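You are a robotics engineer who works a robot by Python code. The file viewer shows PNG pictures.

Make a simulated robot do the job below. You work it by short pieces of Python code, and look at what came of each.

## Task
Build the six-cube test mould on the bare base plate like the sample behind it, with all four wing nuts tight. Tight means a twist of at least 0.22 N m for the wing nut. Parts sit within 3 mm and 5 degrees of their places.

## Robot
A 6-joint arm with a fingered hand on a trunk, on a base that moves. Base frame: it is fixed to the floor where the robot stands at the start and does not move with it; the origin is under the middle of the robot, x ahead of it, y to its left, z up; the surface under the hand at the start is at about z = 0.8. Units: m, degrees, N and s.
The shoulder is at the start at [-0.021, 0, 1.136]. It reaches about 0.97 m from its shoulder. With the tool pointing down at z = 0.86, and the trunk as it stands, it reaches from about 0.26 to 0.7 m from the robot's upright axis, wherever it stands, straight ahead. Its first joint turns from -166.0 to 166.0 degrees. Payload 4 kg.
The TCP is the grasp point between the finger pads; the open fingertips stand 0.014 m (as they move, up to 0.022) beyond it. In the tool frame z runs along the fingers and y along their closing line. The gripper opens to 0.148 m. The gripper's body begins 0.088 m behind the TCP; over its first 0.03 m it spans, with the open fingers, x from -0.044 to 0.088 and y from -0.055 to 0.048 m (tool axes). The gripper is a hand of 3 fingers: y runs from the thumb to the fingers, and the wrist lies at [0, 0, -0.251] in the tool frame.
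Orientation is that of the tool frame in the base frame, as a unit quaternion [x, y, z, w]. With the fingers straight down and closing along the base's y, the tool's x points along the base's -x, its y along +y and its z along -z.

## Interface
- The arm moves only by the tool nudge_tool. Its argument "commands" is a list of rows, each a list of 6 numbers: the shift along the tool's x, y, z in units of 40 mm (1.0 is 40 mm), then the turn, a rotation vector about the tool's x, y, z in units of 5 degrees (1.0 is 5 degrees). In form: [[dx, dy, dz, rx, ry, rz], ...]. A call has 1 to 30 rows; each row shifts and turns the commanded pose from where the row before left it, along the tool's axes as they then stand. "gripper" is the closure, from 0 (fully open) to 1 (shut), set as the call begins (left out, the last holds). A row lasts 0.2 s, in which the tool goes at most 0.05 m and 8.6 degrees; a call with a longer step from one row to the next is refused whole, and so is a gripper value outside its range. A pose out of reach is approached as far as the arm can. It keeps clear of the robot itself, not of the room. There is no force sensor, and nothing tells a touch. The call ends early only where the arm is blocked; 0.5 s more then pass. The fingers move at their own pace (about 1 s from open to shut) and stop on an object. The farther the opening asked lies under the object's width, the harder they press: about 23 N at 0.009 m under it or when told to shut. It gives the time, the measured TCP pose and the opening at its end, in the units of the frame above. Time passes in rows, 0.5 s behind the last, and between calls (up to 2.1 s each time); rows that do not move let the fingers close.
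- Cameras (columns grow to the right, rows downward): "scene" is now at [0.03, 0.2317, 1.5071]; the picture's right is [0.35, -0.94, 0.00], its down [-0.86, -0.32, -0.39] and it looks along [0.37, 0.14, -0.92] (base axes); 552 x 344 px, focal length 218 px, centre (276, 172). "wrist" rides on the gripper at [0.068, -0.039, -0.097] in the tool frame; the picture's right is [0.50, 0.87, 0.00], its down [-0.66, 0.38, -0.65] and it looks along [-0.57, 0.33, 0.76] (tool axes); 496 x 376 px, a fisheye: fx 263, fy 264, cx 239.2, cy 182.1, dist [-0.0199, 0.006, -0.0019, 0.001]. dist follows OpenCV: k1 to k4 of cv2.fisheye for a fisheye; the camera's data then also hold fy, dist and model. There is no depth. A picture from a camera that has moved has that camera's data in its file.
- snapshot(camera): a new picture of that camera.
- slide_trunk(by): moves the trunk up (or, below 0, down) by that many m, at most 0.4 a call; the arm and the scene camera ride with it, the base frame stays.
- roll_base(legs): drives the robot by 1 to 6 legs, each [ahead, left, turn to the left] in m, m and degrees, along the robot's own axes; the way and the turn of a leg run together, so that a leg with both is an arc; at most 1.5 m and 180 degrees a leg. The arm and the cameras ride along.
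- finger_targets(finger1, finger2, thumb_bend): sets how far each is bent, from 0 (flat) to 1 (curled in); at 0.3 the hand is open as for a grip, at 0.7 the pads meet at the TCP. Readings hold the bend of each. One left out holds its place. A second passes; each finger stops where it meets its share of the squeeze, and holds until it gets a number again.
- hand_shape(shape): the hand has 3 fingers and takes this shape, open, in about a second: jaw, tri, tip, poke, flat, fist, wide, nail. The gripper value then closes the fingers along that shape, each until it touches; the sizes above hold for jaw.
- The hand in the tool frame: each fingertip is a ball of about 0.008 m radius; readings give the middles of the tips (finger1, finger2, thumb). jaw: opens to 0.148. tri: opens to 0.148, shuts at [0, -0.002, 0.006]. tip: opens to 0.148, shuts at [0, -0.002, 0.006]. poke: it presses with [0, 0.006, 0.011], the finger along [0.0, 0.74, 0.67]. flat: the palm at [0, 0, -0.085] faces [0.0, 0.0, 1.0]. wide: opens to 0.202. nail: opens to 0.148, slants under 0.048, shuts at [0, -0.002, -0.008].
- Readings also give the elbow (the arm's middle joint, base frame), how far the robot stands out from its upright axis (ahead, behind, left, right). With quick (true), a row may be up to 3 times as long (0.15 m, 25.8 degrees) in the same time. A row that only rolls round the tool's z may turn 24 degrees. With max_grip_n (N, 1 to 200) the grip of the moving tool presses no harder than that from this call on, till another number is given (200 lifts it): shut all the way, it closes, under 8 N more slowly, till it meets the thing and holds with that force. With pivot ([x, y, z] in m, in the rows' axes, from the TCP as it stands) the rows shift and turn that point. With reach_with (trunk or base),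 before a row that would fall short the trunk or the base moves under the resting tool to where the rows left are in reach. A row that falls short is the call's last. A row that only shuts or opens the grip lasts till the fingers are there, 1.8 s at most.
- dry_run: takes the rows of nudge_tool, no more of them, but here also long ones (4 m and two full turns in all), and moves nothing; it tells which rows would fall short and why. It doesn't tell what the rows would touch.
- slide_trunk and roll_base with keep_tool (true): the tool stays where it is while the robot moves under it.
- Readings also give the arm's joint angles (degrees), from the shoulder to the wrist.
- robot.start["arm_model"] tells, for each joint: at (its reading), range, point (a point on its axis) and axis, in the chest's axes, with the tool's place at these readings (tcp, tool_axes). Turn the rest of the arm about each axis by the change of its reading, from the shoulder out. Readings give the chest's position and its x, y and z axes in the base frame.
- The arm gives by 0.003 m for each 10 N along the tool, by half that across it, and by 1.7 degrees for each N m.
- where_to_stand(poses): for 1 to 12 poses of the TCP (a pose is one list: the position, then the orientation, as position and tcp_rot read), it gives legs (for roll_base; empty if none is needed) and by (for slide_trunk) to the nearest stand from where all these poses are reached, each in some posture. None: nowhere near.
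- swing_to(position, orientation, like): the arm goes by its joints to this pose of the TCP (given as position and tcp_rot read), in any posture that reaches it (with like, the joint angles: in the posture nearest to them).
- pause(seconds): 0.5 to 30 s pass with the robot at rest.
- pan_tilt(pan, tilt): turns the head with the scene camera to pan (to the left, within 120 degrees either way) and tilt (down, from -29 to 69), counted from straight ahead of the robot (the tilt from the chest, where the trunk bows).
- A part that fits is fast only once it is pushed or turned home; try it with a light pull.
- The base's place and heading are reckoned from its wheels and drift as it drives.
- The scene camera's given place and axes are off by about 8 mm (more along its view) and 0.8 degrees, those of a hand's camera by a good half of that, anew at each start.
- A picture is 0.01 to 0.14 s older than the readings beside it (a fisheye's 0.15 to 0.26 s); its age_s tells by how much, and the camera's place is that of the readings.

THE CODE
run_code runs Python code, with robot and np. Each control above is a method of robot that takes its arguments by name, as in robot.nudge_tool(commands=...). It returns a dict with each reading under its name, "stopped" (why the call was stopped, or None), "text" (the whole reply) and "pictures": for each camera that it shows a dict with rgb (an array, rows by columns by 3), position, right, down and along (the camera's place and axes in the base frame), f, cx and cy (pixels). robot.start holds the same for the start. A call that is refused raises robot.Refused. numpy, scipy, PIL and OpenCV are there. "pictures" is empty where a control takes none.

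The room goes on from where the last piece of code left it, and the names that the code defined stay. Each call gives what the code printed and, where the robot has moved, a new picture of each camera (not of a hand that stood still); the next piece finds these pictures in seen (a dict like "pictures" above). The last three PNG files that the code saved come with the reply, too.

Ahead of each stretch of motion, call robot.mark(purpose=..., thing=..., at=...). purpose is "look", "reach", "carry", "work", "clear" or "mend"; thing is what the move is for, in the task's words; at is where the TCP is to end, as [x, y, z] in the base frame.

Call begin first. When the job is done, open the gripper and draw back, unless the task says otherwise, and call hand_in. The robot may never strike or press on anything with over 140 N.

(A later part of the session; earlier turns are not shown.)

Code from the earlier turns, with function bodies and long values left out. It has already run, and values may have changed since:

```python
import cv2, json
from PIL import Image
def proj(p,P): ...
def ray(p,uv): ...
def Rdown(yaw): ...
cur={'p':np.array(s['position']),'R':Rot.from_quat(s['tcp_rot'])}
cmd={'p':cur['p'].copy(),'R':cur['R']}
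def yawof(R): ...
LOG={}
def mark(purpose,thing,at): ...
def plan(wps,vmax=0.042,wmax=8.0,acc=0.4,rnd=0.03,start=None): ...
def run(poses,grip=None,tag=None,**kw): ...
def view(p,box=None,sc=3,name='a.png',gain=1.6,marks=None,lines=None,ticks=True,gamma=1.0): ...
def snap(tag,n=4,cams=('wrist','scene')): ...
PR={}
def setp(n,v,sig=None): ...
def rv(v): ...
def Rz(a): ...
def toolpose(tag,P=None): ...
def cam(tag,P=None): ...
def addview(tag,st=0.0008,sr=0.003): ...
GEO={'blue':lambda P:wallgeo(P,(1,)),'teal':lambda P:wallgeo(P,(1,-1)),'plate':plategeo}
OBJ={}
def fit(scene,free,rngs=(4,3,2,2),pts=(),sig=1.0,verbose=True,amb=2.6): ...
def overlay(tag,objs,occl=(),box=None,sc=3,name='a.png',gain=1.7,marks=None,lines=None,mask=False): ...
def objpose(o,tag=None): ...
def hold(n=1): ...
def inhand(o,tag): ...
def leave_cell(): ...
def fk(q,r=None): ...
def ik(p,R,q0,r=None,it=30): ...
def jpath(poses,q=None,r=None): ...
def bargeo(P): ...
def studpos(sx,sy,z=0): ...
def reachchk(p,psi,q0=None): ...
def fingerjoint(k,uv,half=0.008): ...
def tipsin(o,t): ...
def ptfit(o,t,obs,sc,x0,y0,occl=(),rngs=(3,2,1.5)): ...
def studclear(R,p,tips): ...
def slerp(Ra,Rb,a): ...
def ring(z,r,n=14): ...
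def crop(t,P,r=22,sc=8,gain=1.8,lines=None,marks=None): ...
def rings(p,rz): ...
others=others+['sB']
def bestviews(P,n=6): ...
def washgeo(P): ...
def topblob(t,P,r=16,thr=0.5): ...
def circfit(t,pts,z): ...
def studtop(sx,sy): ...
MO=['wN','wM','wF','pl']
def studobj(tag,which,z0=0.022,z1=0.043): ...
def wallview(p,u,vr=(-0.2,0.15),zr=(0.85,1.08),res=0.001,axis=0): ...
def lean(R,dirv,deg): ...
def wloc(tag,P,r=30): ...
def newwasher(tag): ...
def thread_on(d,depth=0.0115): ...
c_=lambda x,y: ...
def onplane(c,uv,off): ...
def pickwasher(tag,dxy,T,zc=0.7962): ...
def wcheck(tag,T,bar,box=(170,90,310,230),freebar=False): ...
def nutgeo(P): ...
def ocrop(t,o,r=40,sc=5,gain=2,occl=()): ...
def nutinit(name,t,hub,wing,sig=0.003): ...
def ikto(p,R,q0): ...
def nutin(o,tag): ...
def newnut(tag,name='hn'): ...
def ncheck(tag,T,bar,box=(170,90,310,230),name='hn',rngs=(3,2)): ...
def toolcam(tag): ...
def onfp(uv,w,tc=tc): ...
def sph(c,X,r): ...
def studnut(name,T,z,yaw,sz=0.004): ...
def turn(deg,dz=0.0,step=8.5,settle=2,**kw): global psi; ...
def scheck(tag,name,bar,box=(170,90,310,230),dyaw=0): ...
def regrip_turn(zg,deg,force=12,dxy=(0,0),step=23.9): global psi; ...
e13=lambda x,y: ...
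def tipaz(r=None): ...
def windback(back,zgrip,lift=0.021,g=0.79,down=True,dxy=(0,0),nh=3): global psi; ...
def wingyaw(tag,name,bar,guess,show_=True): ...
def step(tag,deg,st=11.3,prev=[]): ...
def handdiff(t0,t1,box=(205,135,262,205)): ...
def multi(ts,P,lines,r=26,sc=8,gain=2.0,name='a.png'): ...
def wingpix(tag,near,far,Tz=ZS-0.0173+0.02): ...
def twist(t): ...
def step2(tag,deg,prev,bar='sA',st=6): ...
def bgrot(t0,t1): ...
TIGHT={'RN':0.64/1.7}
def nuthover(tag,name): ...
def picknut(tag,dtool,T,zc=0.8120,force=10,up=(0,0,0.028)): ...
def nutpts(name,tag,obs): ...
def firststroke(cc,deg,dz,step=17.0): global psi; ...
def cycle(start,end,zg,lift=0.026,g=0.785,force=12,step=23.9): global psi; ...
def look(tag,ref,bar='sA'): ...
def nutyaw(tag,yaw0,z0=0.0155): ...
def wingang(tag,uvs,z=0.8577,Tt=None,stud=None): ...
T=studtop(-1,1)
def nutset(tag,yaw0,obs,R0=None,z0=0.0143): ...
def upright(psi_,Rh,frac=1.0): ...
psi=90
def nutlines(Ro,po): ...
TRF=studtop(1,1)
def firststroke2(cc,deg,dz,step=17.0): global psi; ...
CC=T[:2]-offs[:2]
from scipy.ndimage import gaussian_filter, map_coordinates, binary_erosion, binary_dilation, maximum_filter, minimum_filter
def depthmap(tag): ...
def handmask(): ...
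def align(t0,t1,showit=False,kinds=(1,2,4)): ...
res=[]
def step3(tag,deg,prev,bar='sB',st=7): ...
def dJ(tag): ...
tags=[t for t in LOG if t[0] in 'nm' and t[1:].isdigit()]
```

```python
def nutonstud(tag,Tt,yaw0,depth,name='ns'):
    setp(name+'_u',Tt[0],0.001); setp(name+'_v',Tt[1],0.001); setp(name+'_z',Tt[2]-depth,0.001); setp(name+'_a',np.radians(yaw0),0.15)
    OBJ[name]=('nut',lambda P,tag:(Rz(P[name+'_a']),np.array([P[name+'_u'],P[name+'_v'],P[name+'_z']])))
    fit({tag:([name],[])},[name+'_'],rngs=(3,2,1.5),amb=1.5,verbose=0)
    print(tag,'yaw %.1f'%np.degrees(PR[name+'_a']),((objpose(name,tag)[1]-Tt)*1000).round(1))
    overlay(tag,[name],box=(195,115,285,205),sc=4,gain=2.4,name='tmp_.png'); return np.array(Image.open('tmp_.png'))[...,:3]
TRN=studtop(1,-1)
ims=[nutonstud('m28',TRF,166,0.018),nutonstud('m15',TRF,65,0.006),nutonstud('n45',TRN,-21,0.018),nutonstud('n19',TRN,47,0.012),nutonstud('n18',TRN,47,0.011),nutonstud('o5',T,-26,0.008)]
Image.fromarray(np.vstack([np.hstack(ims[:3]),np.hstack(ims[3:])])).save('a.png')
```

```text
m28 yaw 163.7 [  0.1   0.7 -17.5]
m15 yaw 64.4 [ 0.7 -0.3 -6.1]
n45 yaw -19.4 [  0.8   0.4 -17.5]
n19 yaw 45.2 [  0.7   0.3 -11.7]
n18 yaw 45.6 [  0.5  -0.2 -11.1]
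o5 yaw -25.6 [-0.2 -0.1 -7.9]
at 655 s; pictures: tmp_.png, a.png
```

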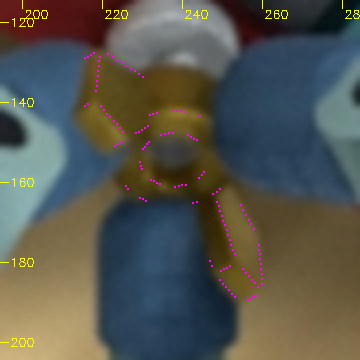

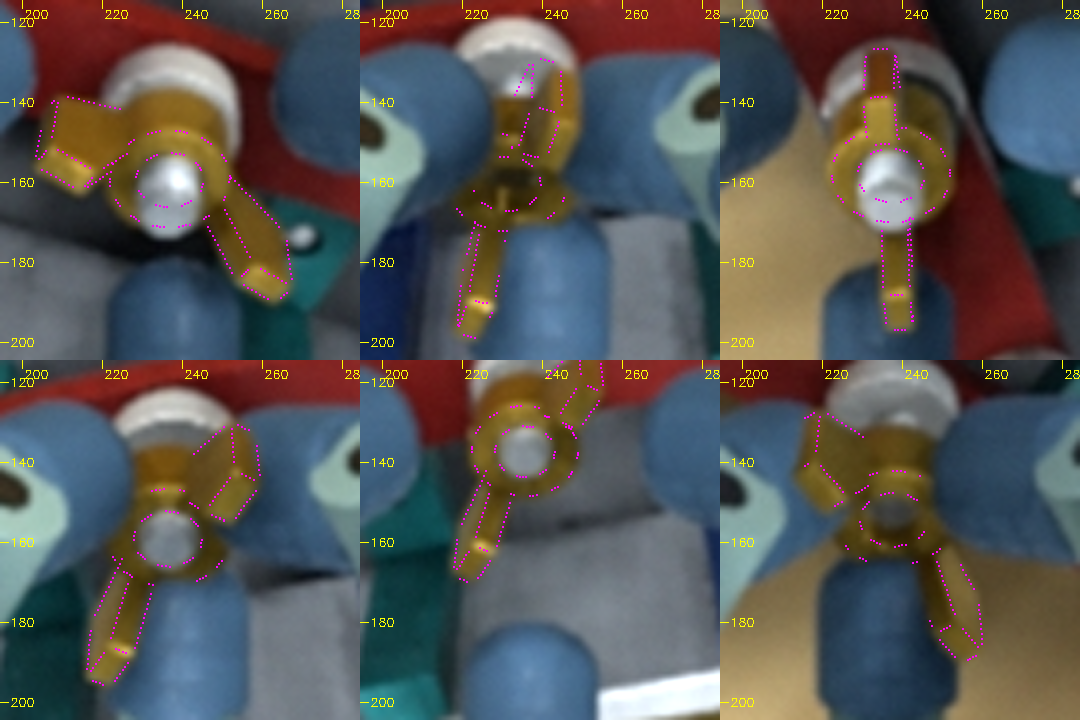

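```python
mark('clear','wing nut',np.r_[CC,0.8504])
run(hold(4),grip=0.79); print(tipaz())
look('o18','o17','sB'); print(align('o18','o17'),dJ('o18'))
im=nutonstud('o18',T,-88,0.0175)
for t in ['n40','n41','n42','n43','n44']: print(t,tipaz(LOG[t]['r']))
```

```text
t=657.0 stop=None p=[0.6583 0.2988 0.8505] yaw=173.02 err_mm=[-8.6 -1.   0.1] err_deg=[-0.3   0.28  1.01] open=0.0296 bend=[0.63, 0.67, 0.63] j=[3.7, 37.0, 0.0, 105.6, 0.7, 31.0, 112.2]
('r', array([21.3, 15.8, 16.9]), 'lat', array([-1. ,  0.3, -0.6]), 'z', array([5. , 3.3, 3. ]))
twist (np.float64(0.8), array([-7.6,  1. ,  0.5])) hand - stud [-8.3  1.  -4.8]
[-0.06 -0.61  0.39  2.16 -1.31  2.48] [-0.42 -0.54  1.14 -0.37 -0.18 -0.07]
o18 yaw -87.0 [ -0.1   0.  -17.4]
n40 ('r', array([11.5, 12.8, 15.2]), 'lat', array([ 3.4, -1.6,  0.6]), 'z', array([5.9, 5.2, 5.5]))
n41 ('r', array([10.8, 11.8, 15.2]), 'lat', array([ 0.9, -2.9,  0.6]), 'z', array([7.1, 4.9, 5.5]))
n42 ('r', array([10. , 11.8, 15.2]), 'lat', array([ 0.6, -2.9, -0.3]), 'z', array([5.8, 4.9, 5.7]))
n43 ('r', array([10. , 12.3, 14.8]), 'lat', array([ 0.6, -3.5,  0.6]), 'z', array([5.8, 4.3, 4.4]))
n44 ('r', array([11.5,  9.8, 14.8]), 'lat', array([ 0.4, -4.1,  0.6]), 'z', array([6.2, 3.8, 4.4]))
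at 657 s; pictures: scene, wrist, a.png, tmp_.png
```

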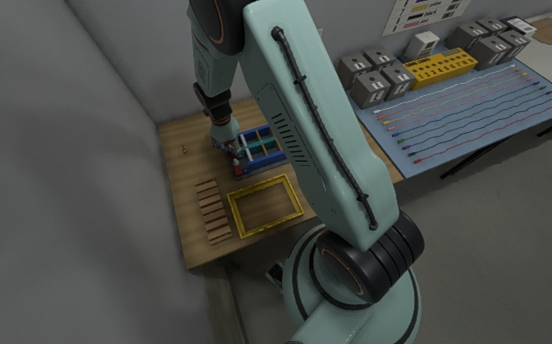

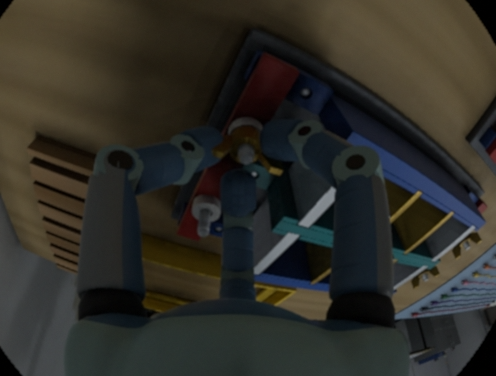

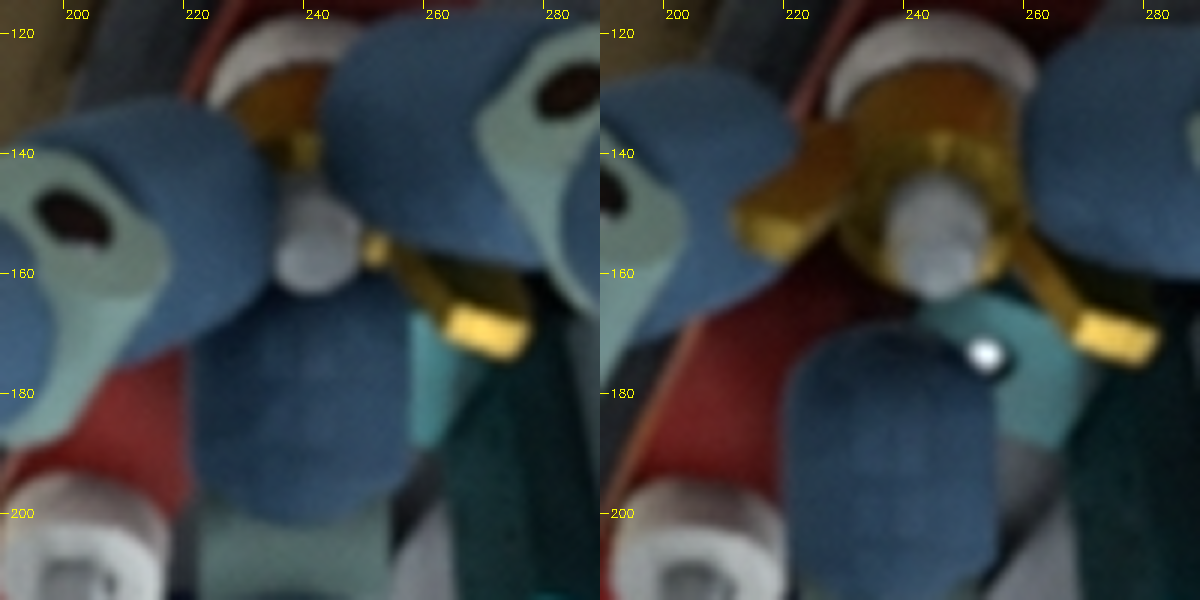

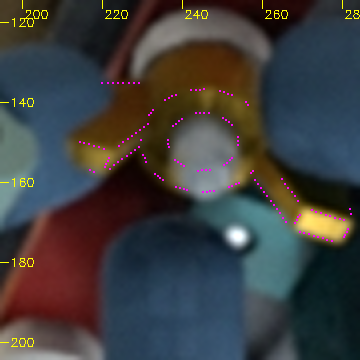

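```python
TIGHT['LF']=0.5
p0=cmd['p'].copy(); P2=objpose('N2','m11')[1]; H2=np.array([P2[0],P2[1],0.840])
ps=[(p0,Rdown(-180)),(p0+[0,0,0.002],Rdown(-171)),(p0+[0,0,0.008],Rdown(-164)),(p0+[0,0,0.018],Rdown(-161)),(p0+[0,0,0.030],Rdown(-159))]
run(ps,grip=0.77); print(tipaz())
mark('reach','wing nut',[P2[0],P2[1],0.812])
ps=plan([(np.array([0.68,0.325,0.888]),Rdown(-115)),(np.array([0.728,0.415,0.875]),Rdown(-28)),(H2+[0,0,0.008],Rdown(0.5)),(H2,Rdown(0.5))],vmax=0.04,wmax=22,acc=0.4)
r=run(ps+[ps[-1]]*2,grip=0.76,quick=True); psi=0.5; print(tipaz())
pr,e=nuthover('q1','N2')
```

```text
Traceback (most recent call last):
  File "code337", line 4, in <module>
    run(ps,grip=0.77); print(tipaz())
    ~~~^^^^^^^^^^^^^^
  File "code13", line 6, in run
    r=robot.nudge_tool(**a); upd(r)
Refused: row 2 steps farther than a row can; nothing moved
at 657 s; pictures: scene, wrist
```

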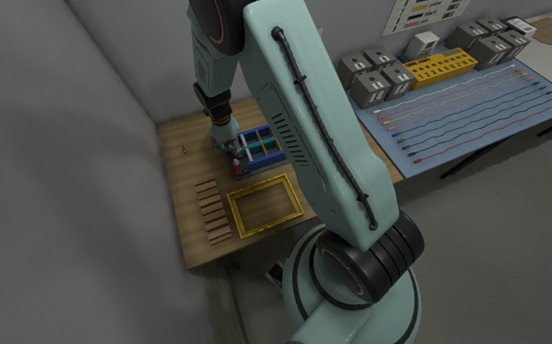

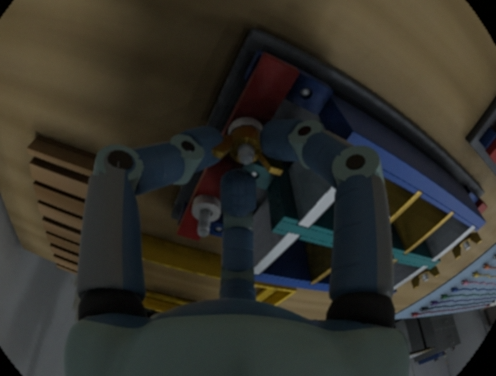

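```python
mark('clear','wing nut',np.r_[CC,0.88])
ps=[(p0,Rdown(-180)),(p0+[0,0,0.002],Rdown(-172)),(p0+[0,0,0.008],Rdown(-165)),(p0+[0,0,0.018],Rdown(-162)),(p0+[0,0,0.030],Rdown(-160))]
r=run(ps); print(tipaz())
if not r['stopped'] and np.linalg.norm(cur['p']-cmd['p'])<0.005:
    mark('reach','wing nut',[P2[0],P2[1],0.812])
    ps=plan([(np.array([0.68,0.325,0.888]),Rdown(-115)),(np.array([0.728,0.415,0.875]),Rdown(-28)),(H2+[0,0,0.008],Rdown(0.5)),(H2,Rdown(0.5))],vmax=0.04,wmax=22,acc=0.4)
    r=run(ps+[ps[-1]]*2,grip=0.76,quick=True); psi=0.5; print(tipaz())
    pr,e=nuthover('q1','N2')
```

```text
t=658.5 stop=None p=[0.6646 0.3002 0.8809] yaw=-159.53 err_mm=[-2.3  0.4  0.5] err_deg=[0.   0.   0.47] open=0.0312 bend=[0.62, 0.62, 0.62] j=[3.9, 33.6, 0.0, 105.3, 0.7, 34.1, 84.4]
('r', array([23.1, 23.6, 24.5]), 'lat', array([0.4, 0.1, 1. ]), 'z', array([5.6, 4.9, 6.5]))
t=661.0 stop=None p=[0.7453 0.4659 0.8417] yaw=0.83 err_mm=[-2.4  1.5  1.7] err_deg=[0.01 0.11 0.33] open=0.0336 bend=[0.6, 0.6, 0.61] j=[-8.6, 54.4, 0.0, 68.4, -1.2, 50.5, -62.2]
('r', array([25.8, 25.3, 26.3]), 'lat', array([-0.3,  0.2,  0. ]), 'z', array([6.2, 5.6, 6. ]))
q1/N2 n=64 mad=0.31; 
N2_u=749.21(0.28), N2_v=466.94(0.22), N2_a=-179.52(1.02)
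N2 in hand [-1.9 -0.5 40.7] yaw,pitch,roll [179.5   0.2   0. ]
at 661 s; pictures: scene, wrist, a.png
```

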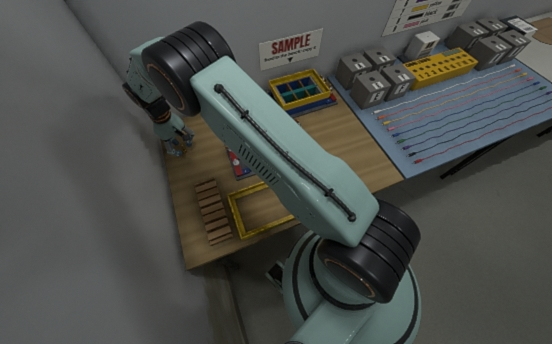

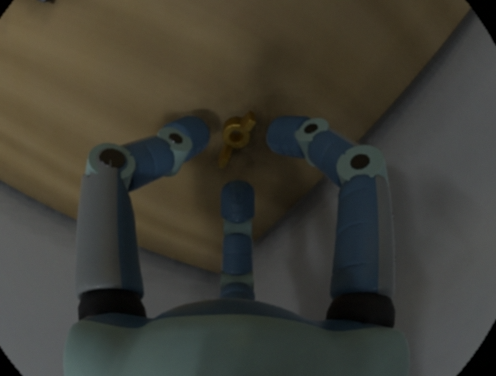

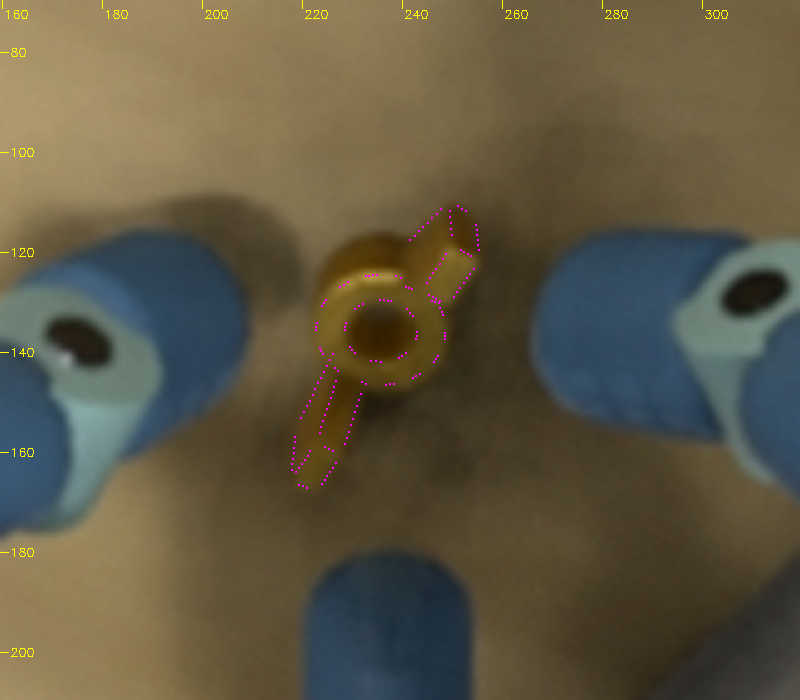

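```python
T=studtop(-1,-1); print(T)
picknut('q2',(pr[0],pr[1]+0.0005),T,zc=0.8124,force=10,up=(-0.004,-0.005,0.028))
```

```text
[0.601  0.3011 0.8557]
t=662.9 stop=None p=[0.7471 0.4656 0.8133] yaw=0.83 err_mm=[-2.6  1.   0.9] err_deg=[0.01 0.11 0.33] open=0.0372 bend=[0.61, 0.61, 0.6] j=[-8.5, 57.4, 0.0, 67.1, -1.2, 48.9, -62.2]
t=664.9 stop=None p=[0.7492 0.4647 0.8145] yaw=0.83 err_mm=[-0.6  0.2  2.1] err_deg=[-0.11  0.01  0.33] open=0.0172 bend=[0.68, 0.68, 0.65] j=[-8.5, 57.4, 0.0, 67.1, -1.4, 48.8, -62.1]
[[0.0101, 0.0076, 0.0049], [-0.0106, 0.0057, 0.0045], [0.0003, -0.0148, 0.0045]]
t=666.4 stop=None p=[0.7429 0.4606 0.8409] yaw=0.83 err_mm=[-2.8  1.1  0.5] err_deg=[0.01 0.11 0.33] open=0.0168 bend=[0.67, 0.68, 0.65] j=[-8.3, 53.6, 0.0, 70.1, -1.2, 49.5, -62.4]
[[0.0115, 0.0068, 0.0053], [-0.0106, 0.0057, 0.0045], [0.0003, -0.0148, 0.0045]]
q2/hn n=59 mad=0.29; 
hn_tx=-0.21(0.72), hn_rx=-0.72(2.09), hn_ty=-0.95(0.60), hn_ry=-1.77(1.58), hn_tz=14.01(0.79), hn_rz=3.45(0.91)
hn in hand [-0.2 -0.9 14. ] yaw,pitch,roll [-3.5 -1.7  0.8]
tips in object frame [array([-11.9,   7.2,   9. ]), array([10.3,  7.4,  9.1]), array([  0.6, -13.7,   9.7])]
at 666 s; pictures: scene, wrist, a.png
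```

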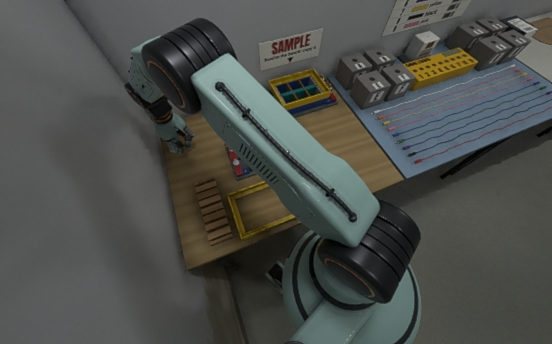

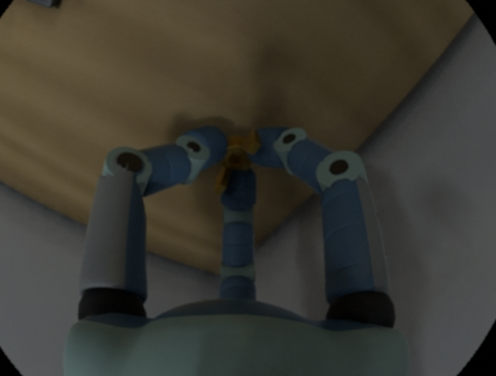

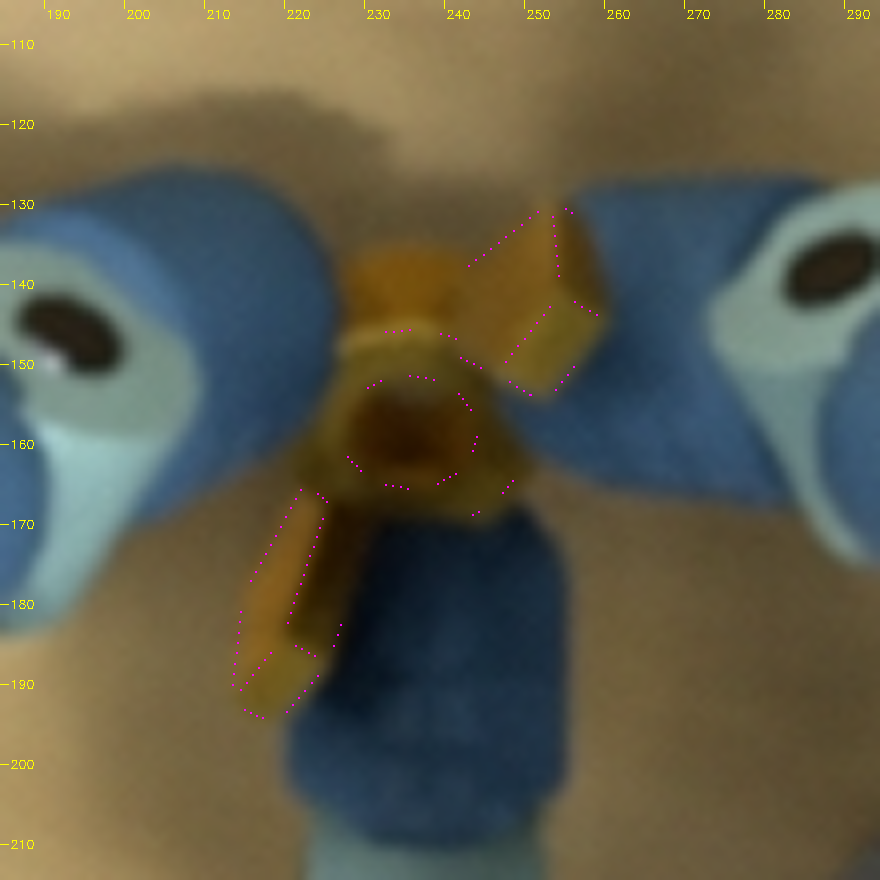

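```python
Rh,ph=inhand('hn','q2'); Rt=Rdown(95); pt=T+[0,0,0.0035]-Rt.apply(ph)-np.array([0.0005,0.0,0.0010]); print(pt)
wp=[(np.array([0.70,0.425,0.878]),Rdown(28)),(pt+[0.008,0.016,0.012],Rt),(pt,Rt)]
ps=plan(wp,vmax=0.03,wmax=8.3,acc=0.35); ps=ps[:-1]+plan([(pt,Rt)],vmax=0.005,start=ps[-2]); print(len(ps),jpath(ps)[-1].round(1))
r=run(ps+[ps[-1]]*2); psi=95; print(tipaz())
ncheck('q3',T,'sB',rngs=(2,1.5))
```

```text
[0.5996 0.3008 0.8722]
18 [   1.6   29.     0.   118.     0.4   26.1 -167.6    0. ]
t=670.5 stop=None p=[0.5987 0.3004 0.8723] yaw=95.03 err_mm=[-0.9 -0.4  0.1] err_deg=[0.01 0.16 0.03] open=0.0166 bend=[0.67, 0.68, 0.65] j=[1.5, 28.9, 0.0, 118.2, 0.5, 26.0, -167.7]
('r', array([13.4, 12.9, 14.8]), 'lat', array([ 0.1, -0.5,  0.3]), 'z', array([5.3, 4.9, 4.5]))
q3/wN n=190 mad=0.28; q3/wM n=115 mad=0.78; q3/wF n=41 mad=0.21; q3/pl n=9 mad=1.14; q3/sB n=153 mad=0.18; 
q3/hn n=59 mad=0.34; 
nut - stud top (mm) [-0.72  0.46  3.26] axis [-0.008 -0.017  1.   ] yaw 93.7
hn in hand [-0.1 -0.9 14.1] yaw,pitch,roll [-1.6 -1.  -0.6]
at 671 s; pictures: scene, wrist, a.png
```

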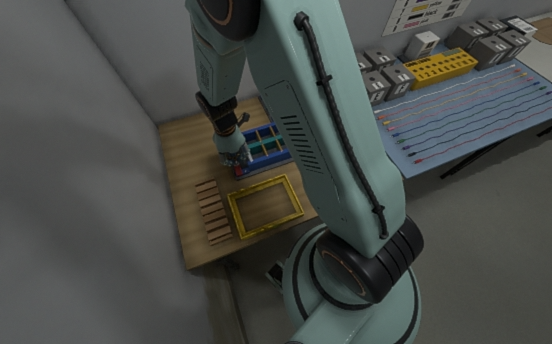

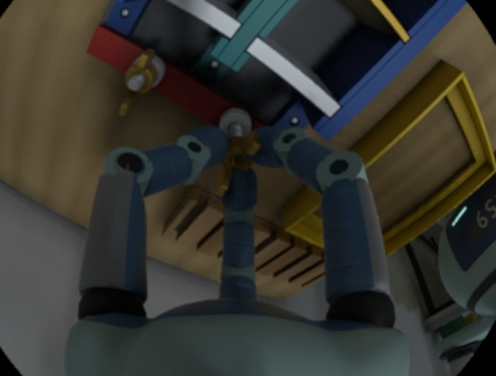

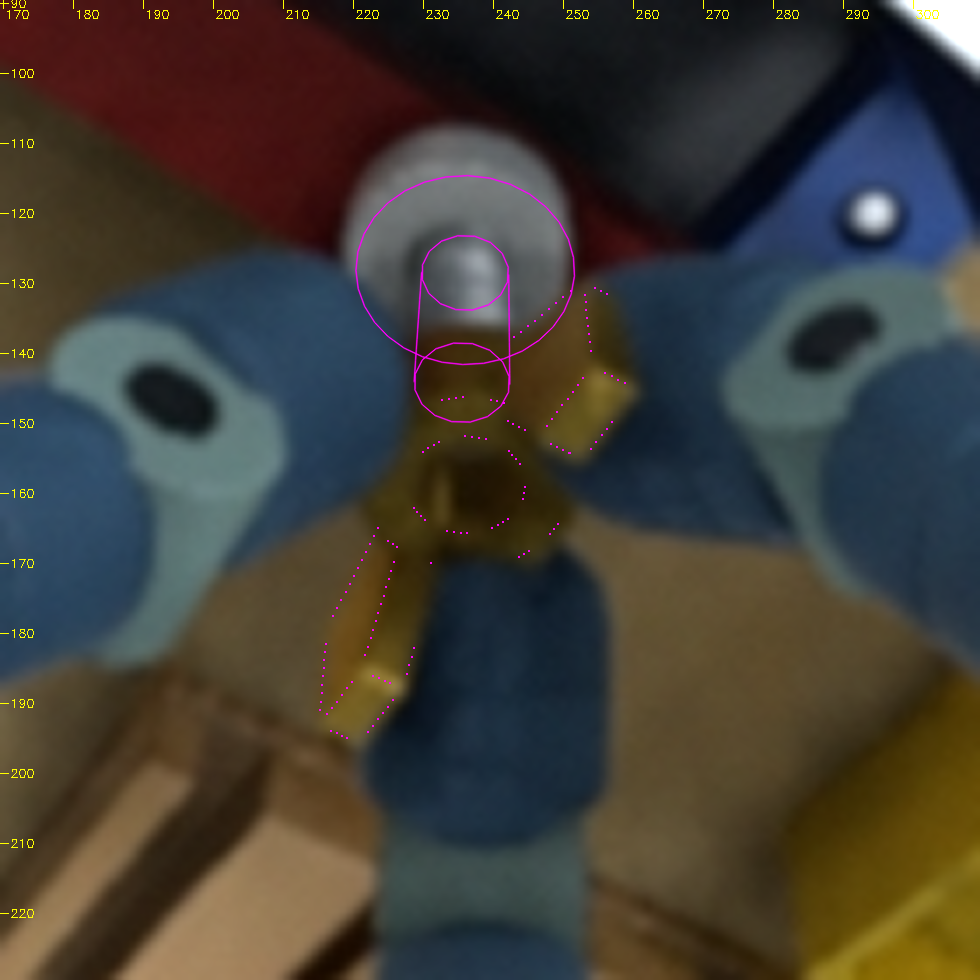

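```python
pa=cmd['p']+[0.0007,-0.0004,-0.0015]; pb=pa+[0,0,-0.0095]
ps=[(pa,cmd['R'])]+plan([(pb,cmd['R'])],vmax=0.003,acc=0.5,start=(pa,cmd['R']))
run(ps+[ps[-1]]*2); print(tipaz())
ncheck('q4',T,'sB',rngs=(2,1.5))
```

```text
t=672.4 stop=None p=[0.5996 0.2995 0.8604] yaw=95.03 err_mm=[-0.7 -0.9 -0.8] err_deg=[0.01 0.16 0.03] open=0.0147 bend=[0.7, 0.69, 0.66] j=[1.6, 30.4, 0.0, 118.1, 0.5, 24.6, -167.8]
('r', array([ 9.6, 11.4, 11.5]), 'lat', array([ 0.1,  0.3, -0.9]), 'z', array([3.8, 3.5, 4.4]))
q4/wN n=194 mad=0.29; q4/wM n=117 mad=0.45; q4/wF n=50 mad=0.17; q4/pl n=11 mad=1.01; q4/sB n=136 mad=0.20; 
q4/hn n=25 mad=0.53; 
nut - stud top (mm) [-0.27 -0.11 -8.35] axis [-0.021 -0.006  1.   ] yaw 97.1
hn in hand [-0.2 -1.  14.1] yaw,pitch,roll [ 1.9 -0.2 -1.3]
at 672 s; pictures: scene, wrist, a.png
```

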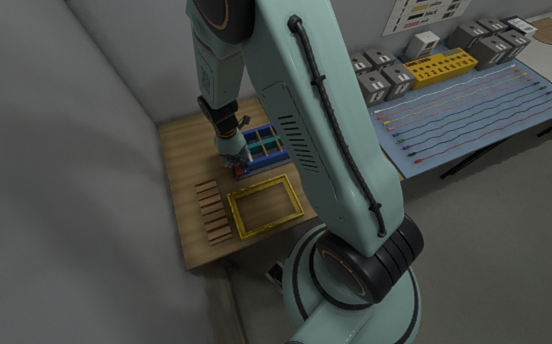

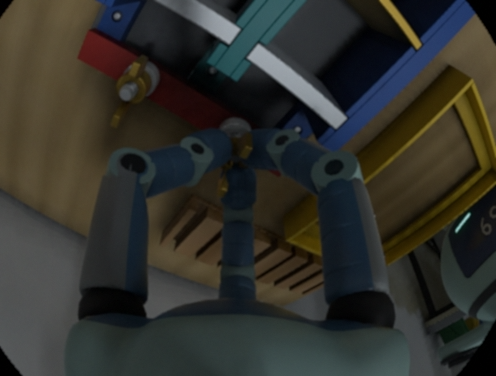

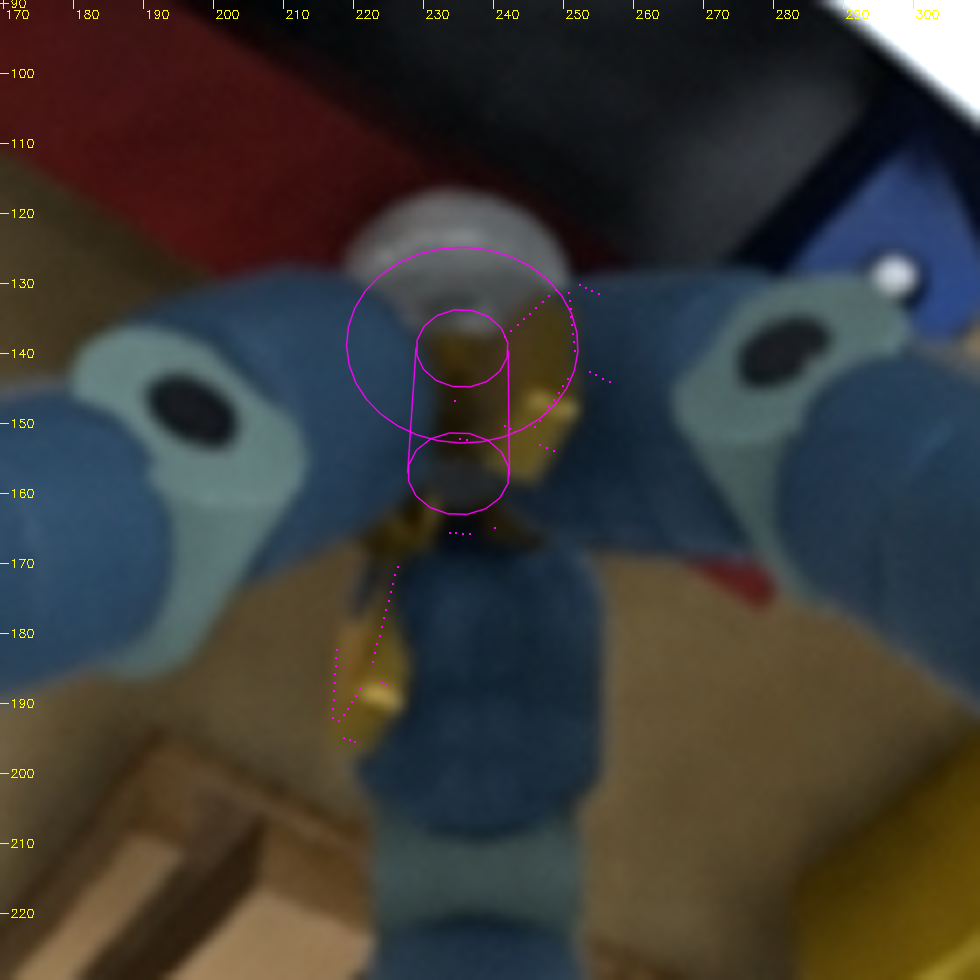

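```python
Image.fromarray(np.hstack([view(cam(t),box=(205,110,270,205),sc=9,gain=4,name=None,gamma=0.8) for t in ['q3','q4']])).save('a.png')
```

```text
at 672 s; pictures: a.png
```

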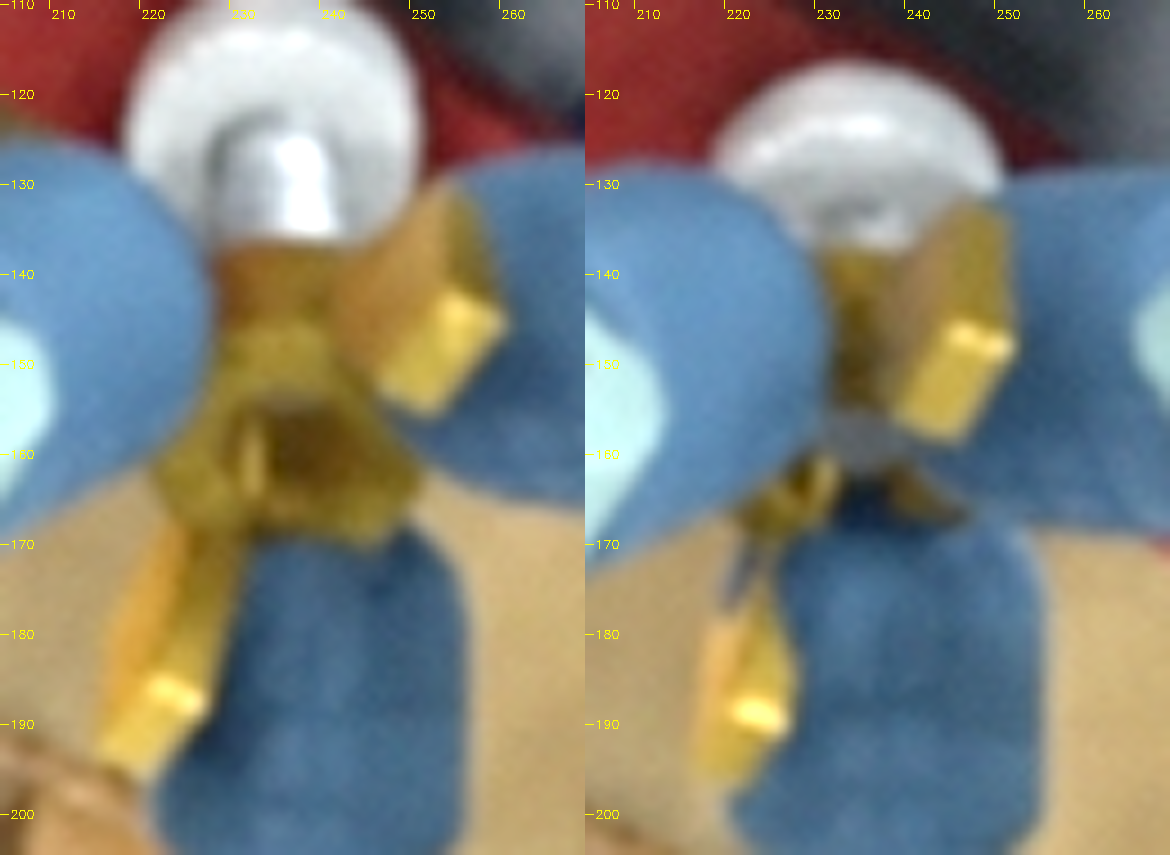

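```python
print([twist(t) for t in('q3','q4')])
offs=np.mean([toolpose(t)[1]-LOG[t]['cp'] for t in('q3','q4')],0); CC=T[:2]-offs[:2]; print(CC,cmd['p'])
mark('work','wing nut',np.r_[CC,0.856])
firststroke2(CC,336,-0.004); look('q5','o6','sB')
```

```text
[(np.float64(0.26), array([-0.2,  0.6,  0.8])), (np.float64(0.22), array([-0.5,  0.3,  0.2]))]
[0.6014 0.3006] [0.6003 0.3004 0.8612]
t=677.5 stop=None p=[0.6007 0.2994 0.856 ] yaw=119.07 err_mm=[-0.6 -1.3  0.2] err_deg=[-0.09  0.07  0.07] open=0.0140 bend=[0.7, 0.7, 0.67] j=[1.5, 31.3, 0.0, 117.8, 0.2, 24.0, 168.7]
('r', array([ 9.6, 11.5, 11.3]), 'lat', array([ 0.1, -1.2,  0.1]), 'z', array([3.8, 3.6, 3.6]))
twist (np.float64(0.38), array([ 1.5, -0. ,  1.2])) hand - stud [ 1.8 -0.5  1.3]
at 678 s; pictures: scene, wrist, a.png
```

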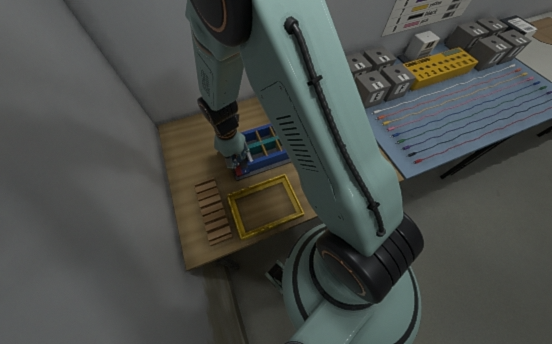

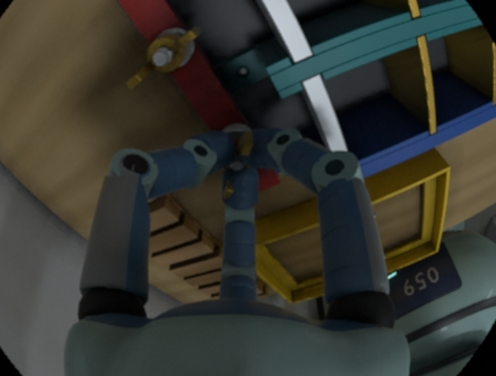

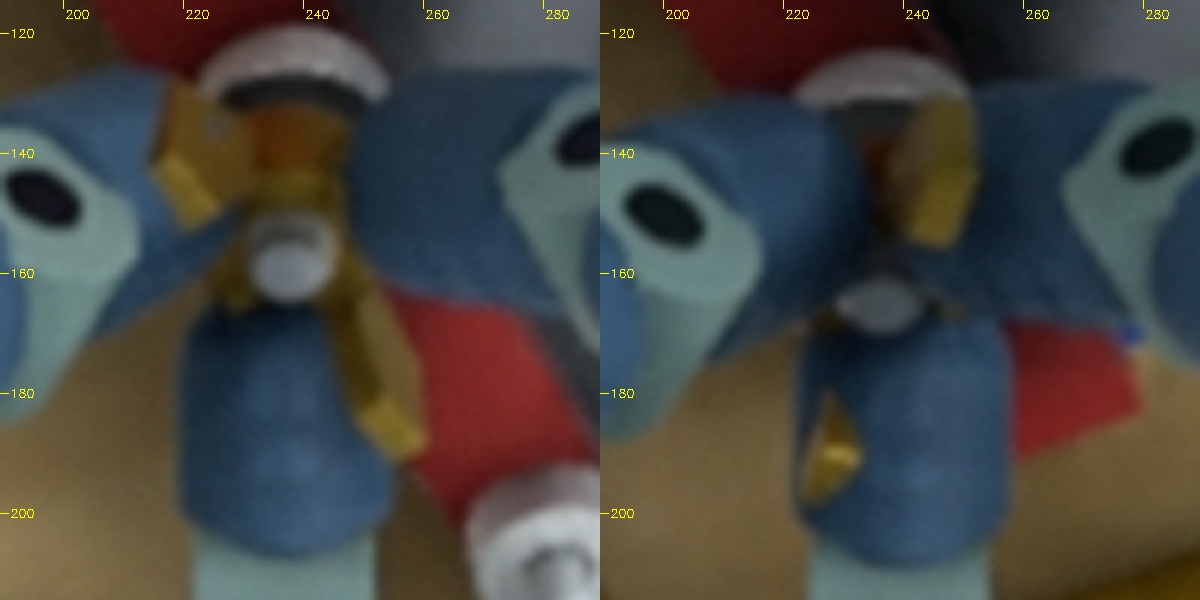

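```python
im=nutonstud('q5',T,119+15,0.013); im2=nutonstud('q4',T,95+8,0.008)
Image.fromarray(cv2.resize(np.hstack([im,im2]),None,fx=1.7,fy=1.7)).save('a.png')
print(wingang('q5',(228,192.5),z=0.8625,stud=(236.5,165)))
```

```text
q5 yaw 134.2 [  0.1   0.1 -13. ]
q4 yaw 101.7 [ 0. -0. -8.]
(np.float64(130.8), np.float64(14.3), array([0.7, 0.6, 0. ]))
at 678 s; pictures: tmp_.png, a.png
```

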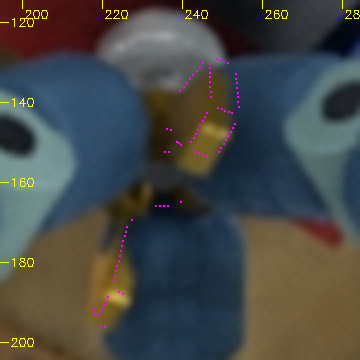

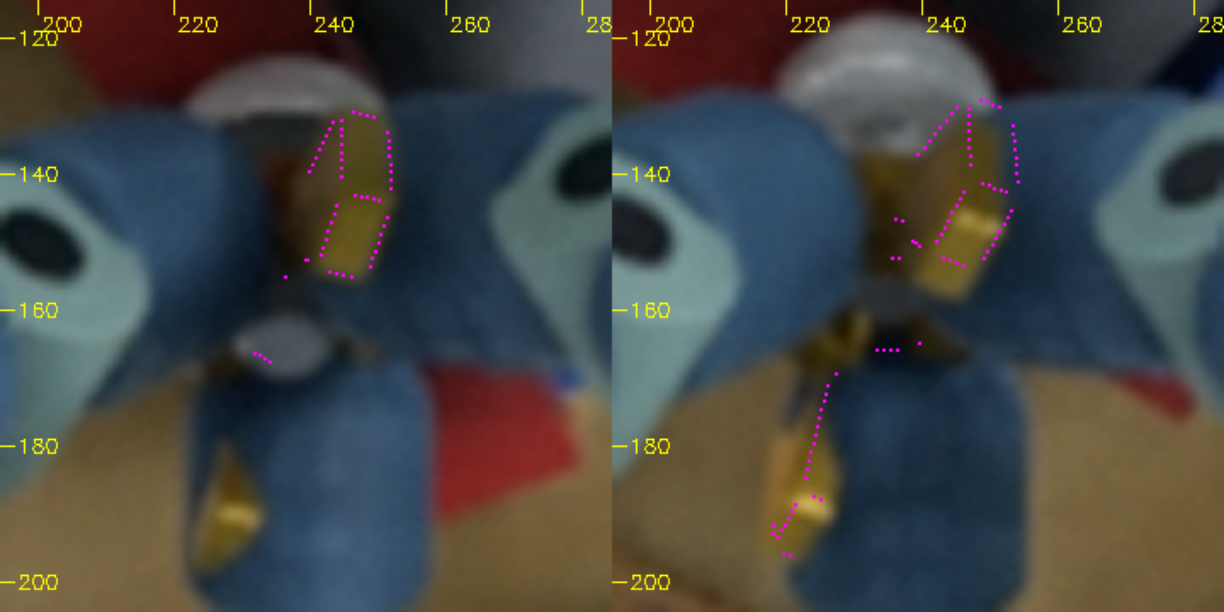

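```python
mark('work','wing nut',np.r_[CC,0.854])
cycle(70,-241,0.8542); look('q6','q5','sB')
```

```text
t=682.9 stop=None p=[0.6002 0.3026 0.8551] yaw=70.09 err_mm=[-1.2  1.9  0.9] err_deg=[-0.01  0.26  0.09] open=0.0326 bend=[0.62, 0.61, 0.61] j=[1.5, 31.5, 0.0, 117.6, 0.6, 24.2, -142.9]
[310.0, -30.0] ('r', array([24.1, 23.9, 22.9]), 'lat', array([ 0.7, -0.8,  0.3]), 'z', array([4.9, 6.1, 6.3]))
t=687.1 stop=None p=[0.5989 0.3021 0.8531] yaw=119.17 err_mm=[-2.4  1.5 -1.1] err_deg=[-0.21  0.3   0.17] open=0.0097 bend=[0.66, 0.68, 0.67] j=[1.3, 31.7, 0.0, 117.5, 0.2, 24.2, 168.7]
('r', array([14.1, 11.1, 13.4]), 'lat', array([-0.2,  0. ,  0.1]), 'z', array([5.5, 4.9, 6.2]))
twist (np.float64(0.35), array([0.2, 2.4, 0.5])) hand - stud [ 0.5  2.  -1. ]
at 687 s; pictures: scene, wrist, a.png
```

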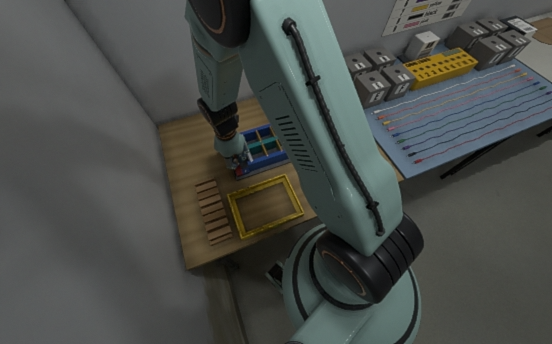

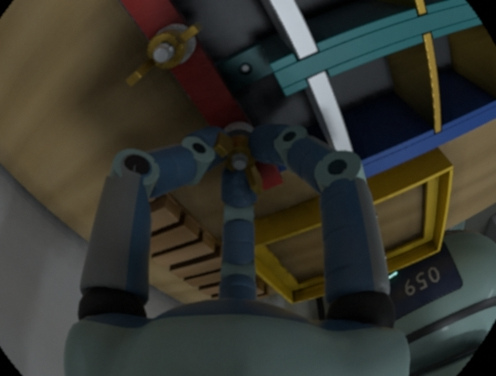

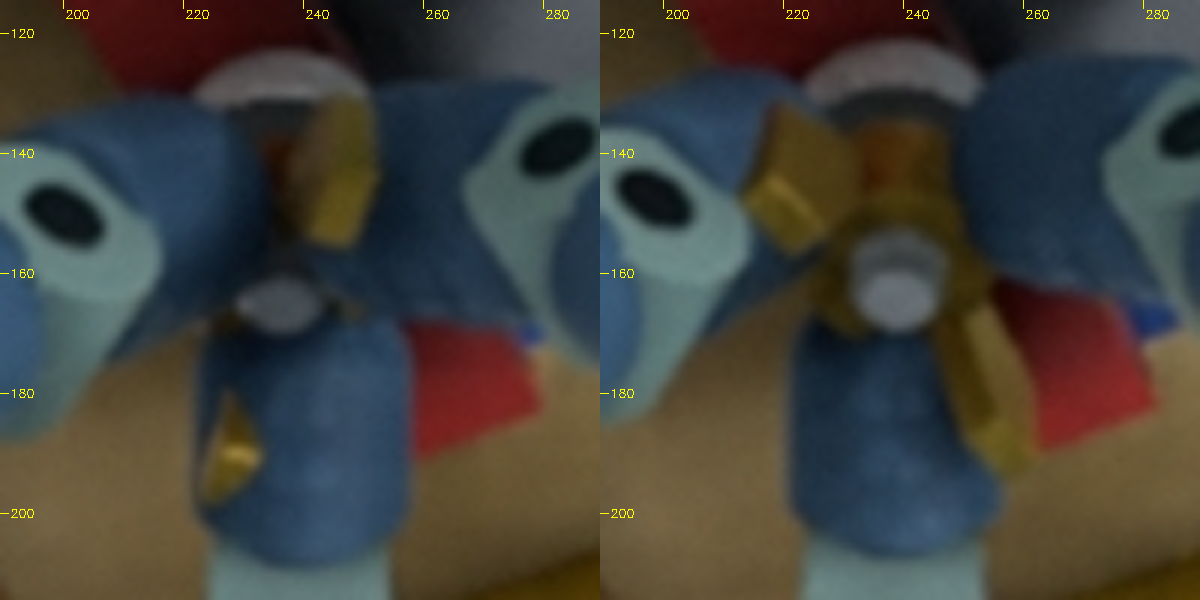

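```python
mark('work','wing nut',np.r_[CC,0.853])
cycle(63,-241,0.8528); look('q7','o7','sB')
```

```text
t=692.5 stop=None p=[0.5987 0.3016 0.8518] yaw=63.34 err_mm=[-2.6  1.  -1. ] err_deg=[-0.25  0.26  0.34] open=0.0330 bend=[0.61, 0.62, 0.61] j=[1.4, 31.9, 0.0, 117.5, 0.4, 23.9, -135.8]
[310.0, -30.0] ('r', array([24.1, 23.4, 23.8]), 'lat', array([ 0. , -0.7, -0.6]), 'z', array([6.9, 5.5, 5.2]))
t=696.4 stop=None p=[0.6014 0.3006 0.8523] yaw=119.17 err_mm=[ 0.  -0.1 -0.5] err_deg=[0.16 0.02 0.17] open=0.0139 bend=[0.7, 0.7, 0.67] j=[1.6, 31.8, 0.0, 117.7, 0.7, 23.6, 168.1]
('r', array([12. ,  9.9,  9.8]), 'lat', array([-6. , -1.1,  0.2]), 'z', array([2.8, 5. , 3.1]))
twist (np.float64(0.14), array([ 1. ,  1.1, -0.1])) hand - stud [ 1.3  0.7 -3. ]
at 696 s; pictures: scene, wrist, a.png
```

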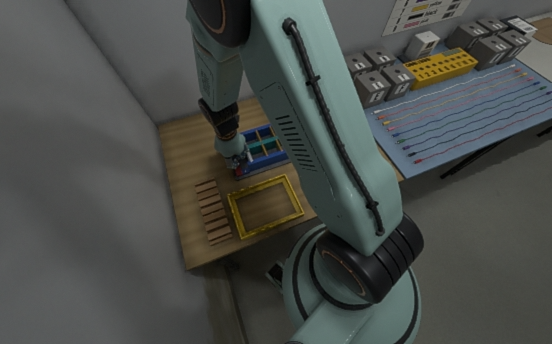

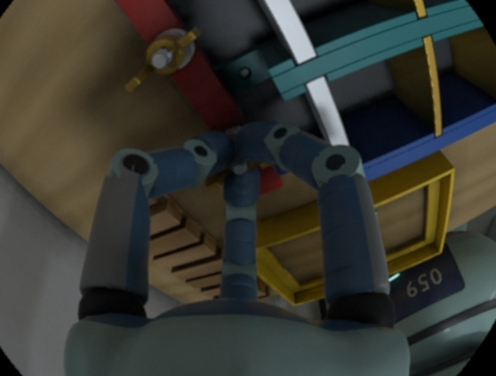

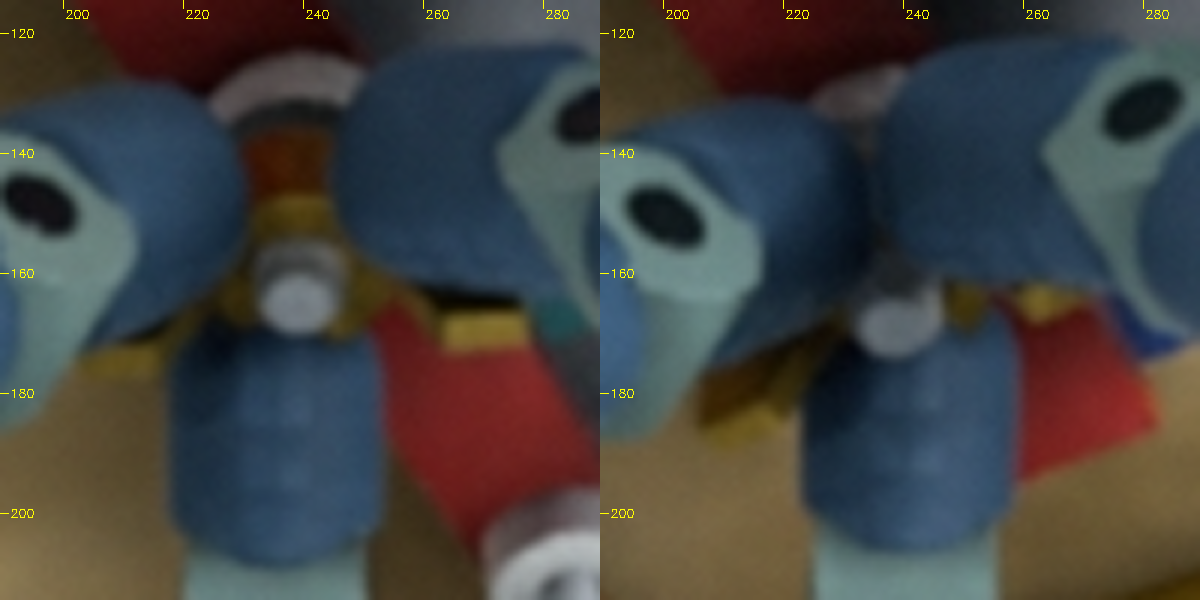

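```python
print(wingang('q7',(213,185),z=0.8602,stud=(238.7,168.3)))
mark('work','wing nut',np.r_[CC,0.852])
cycle(71,-241,0.8518,g=0.775); look('q8','o9','sB')
```

```text
(np.float64(88.7), np.float64(15.3), array([0.7, 0.1, 0. ]))
t=701.9 stop=None p=[0.6005 0.3029 0.8513] yaw=71.39 err_mm=[-0.8  2.3 -0.5] err_deg=[-0.01  0.26  0.39] open=0.0339 bend=[0.61, 0.61, 0.61] j=[1.3, 32.0, 0.0, 117.4, 0.5, 23.9, -143.9]
[310.0, -30.0] ('r', array([24.6, 24.2, 24.3]), 'lat', array([-0.6,  0.2, -0.1]), 'z', array([5.9, 6. , 5.9]))
t=706.4 stop=None p=[0.6003 0.3004 0.8516] yaw=119.17 err_mm=[-1.  -0.3 -0.2] err_deg=[-0.37  0.27  0.17] open=0.0149 bend=[0.68, 0.68, 0.65] j=[1.5, 32.0, 0.0, 117.6, 0.0, 23.8, 168.7]
('r', array([11.6, 12.5, 14.8]), 'lat', array([-0.1, -1.5,  0. ]), 'z', array([5.1, 4.8, 5.1]))
twist (np.float64(1.03), array([ 0.5, -0.6,  0.4])) hand - stud [ 0.8 -1.1 -3.5]
at 706 s; pictures: scene, wrist, a.png
```

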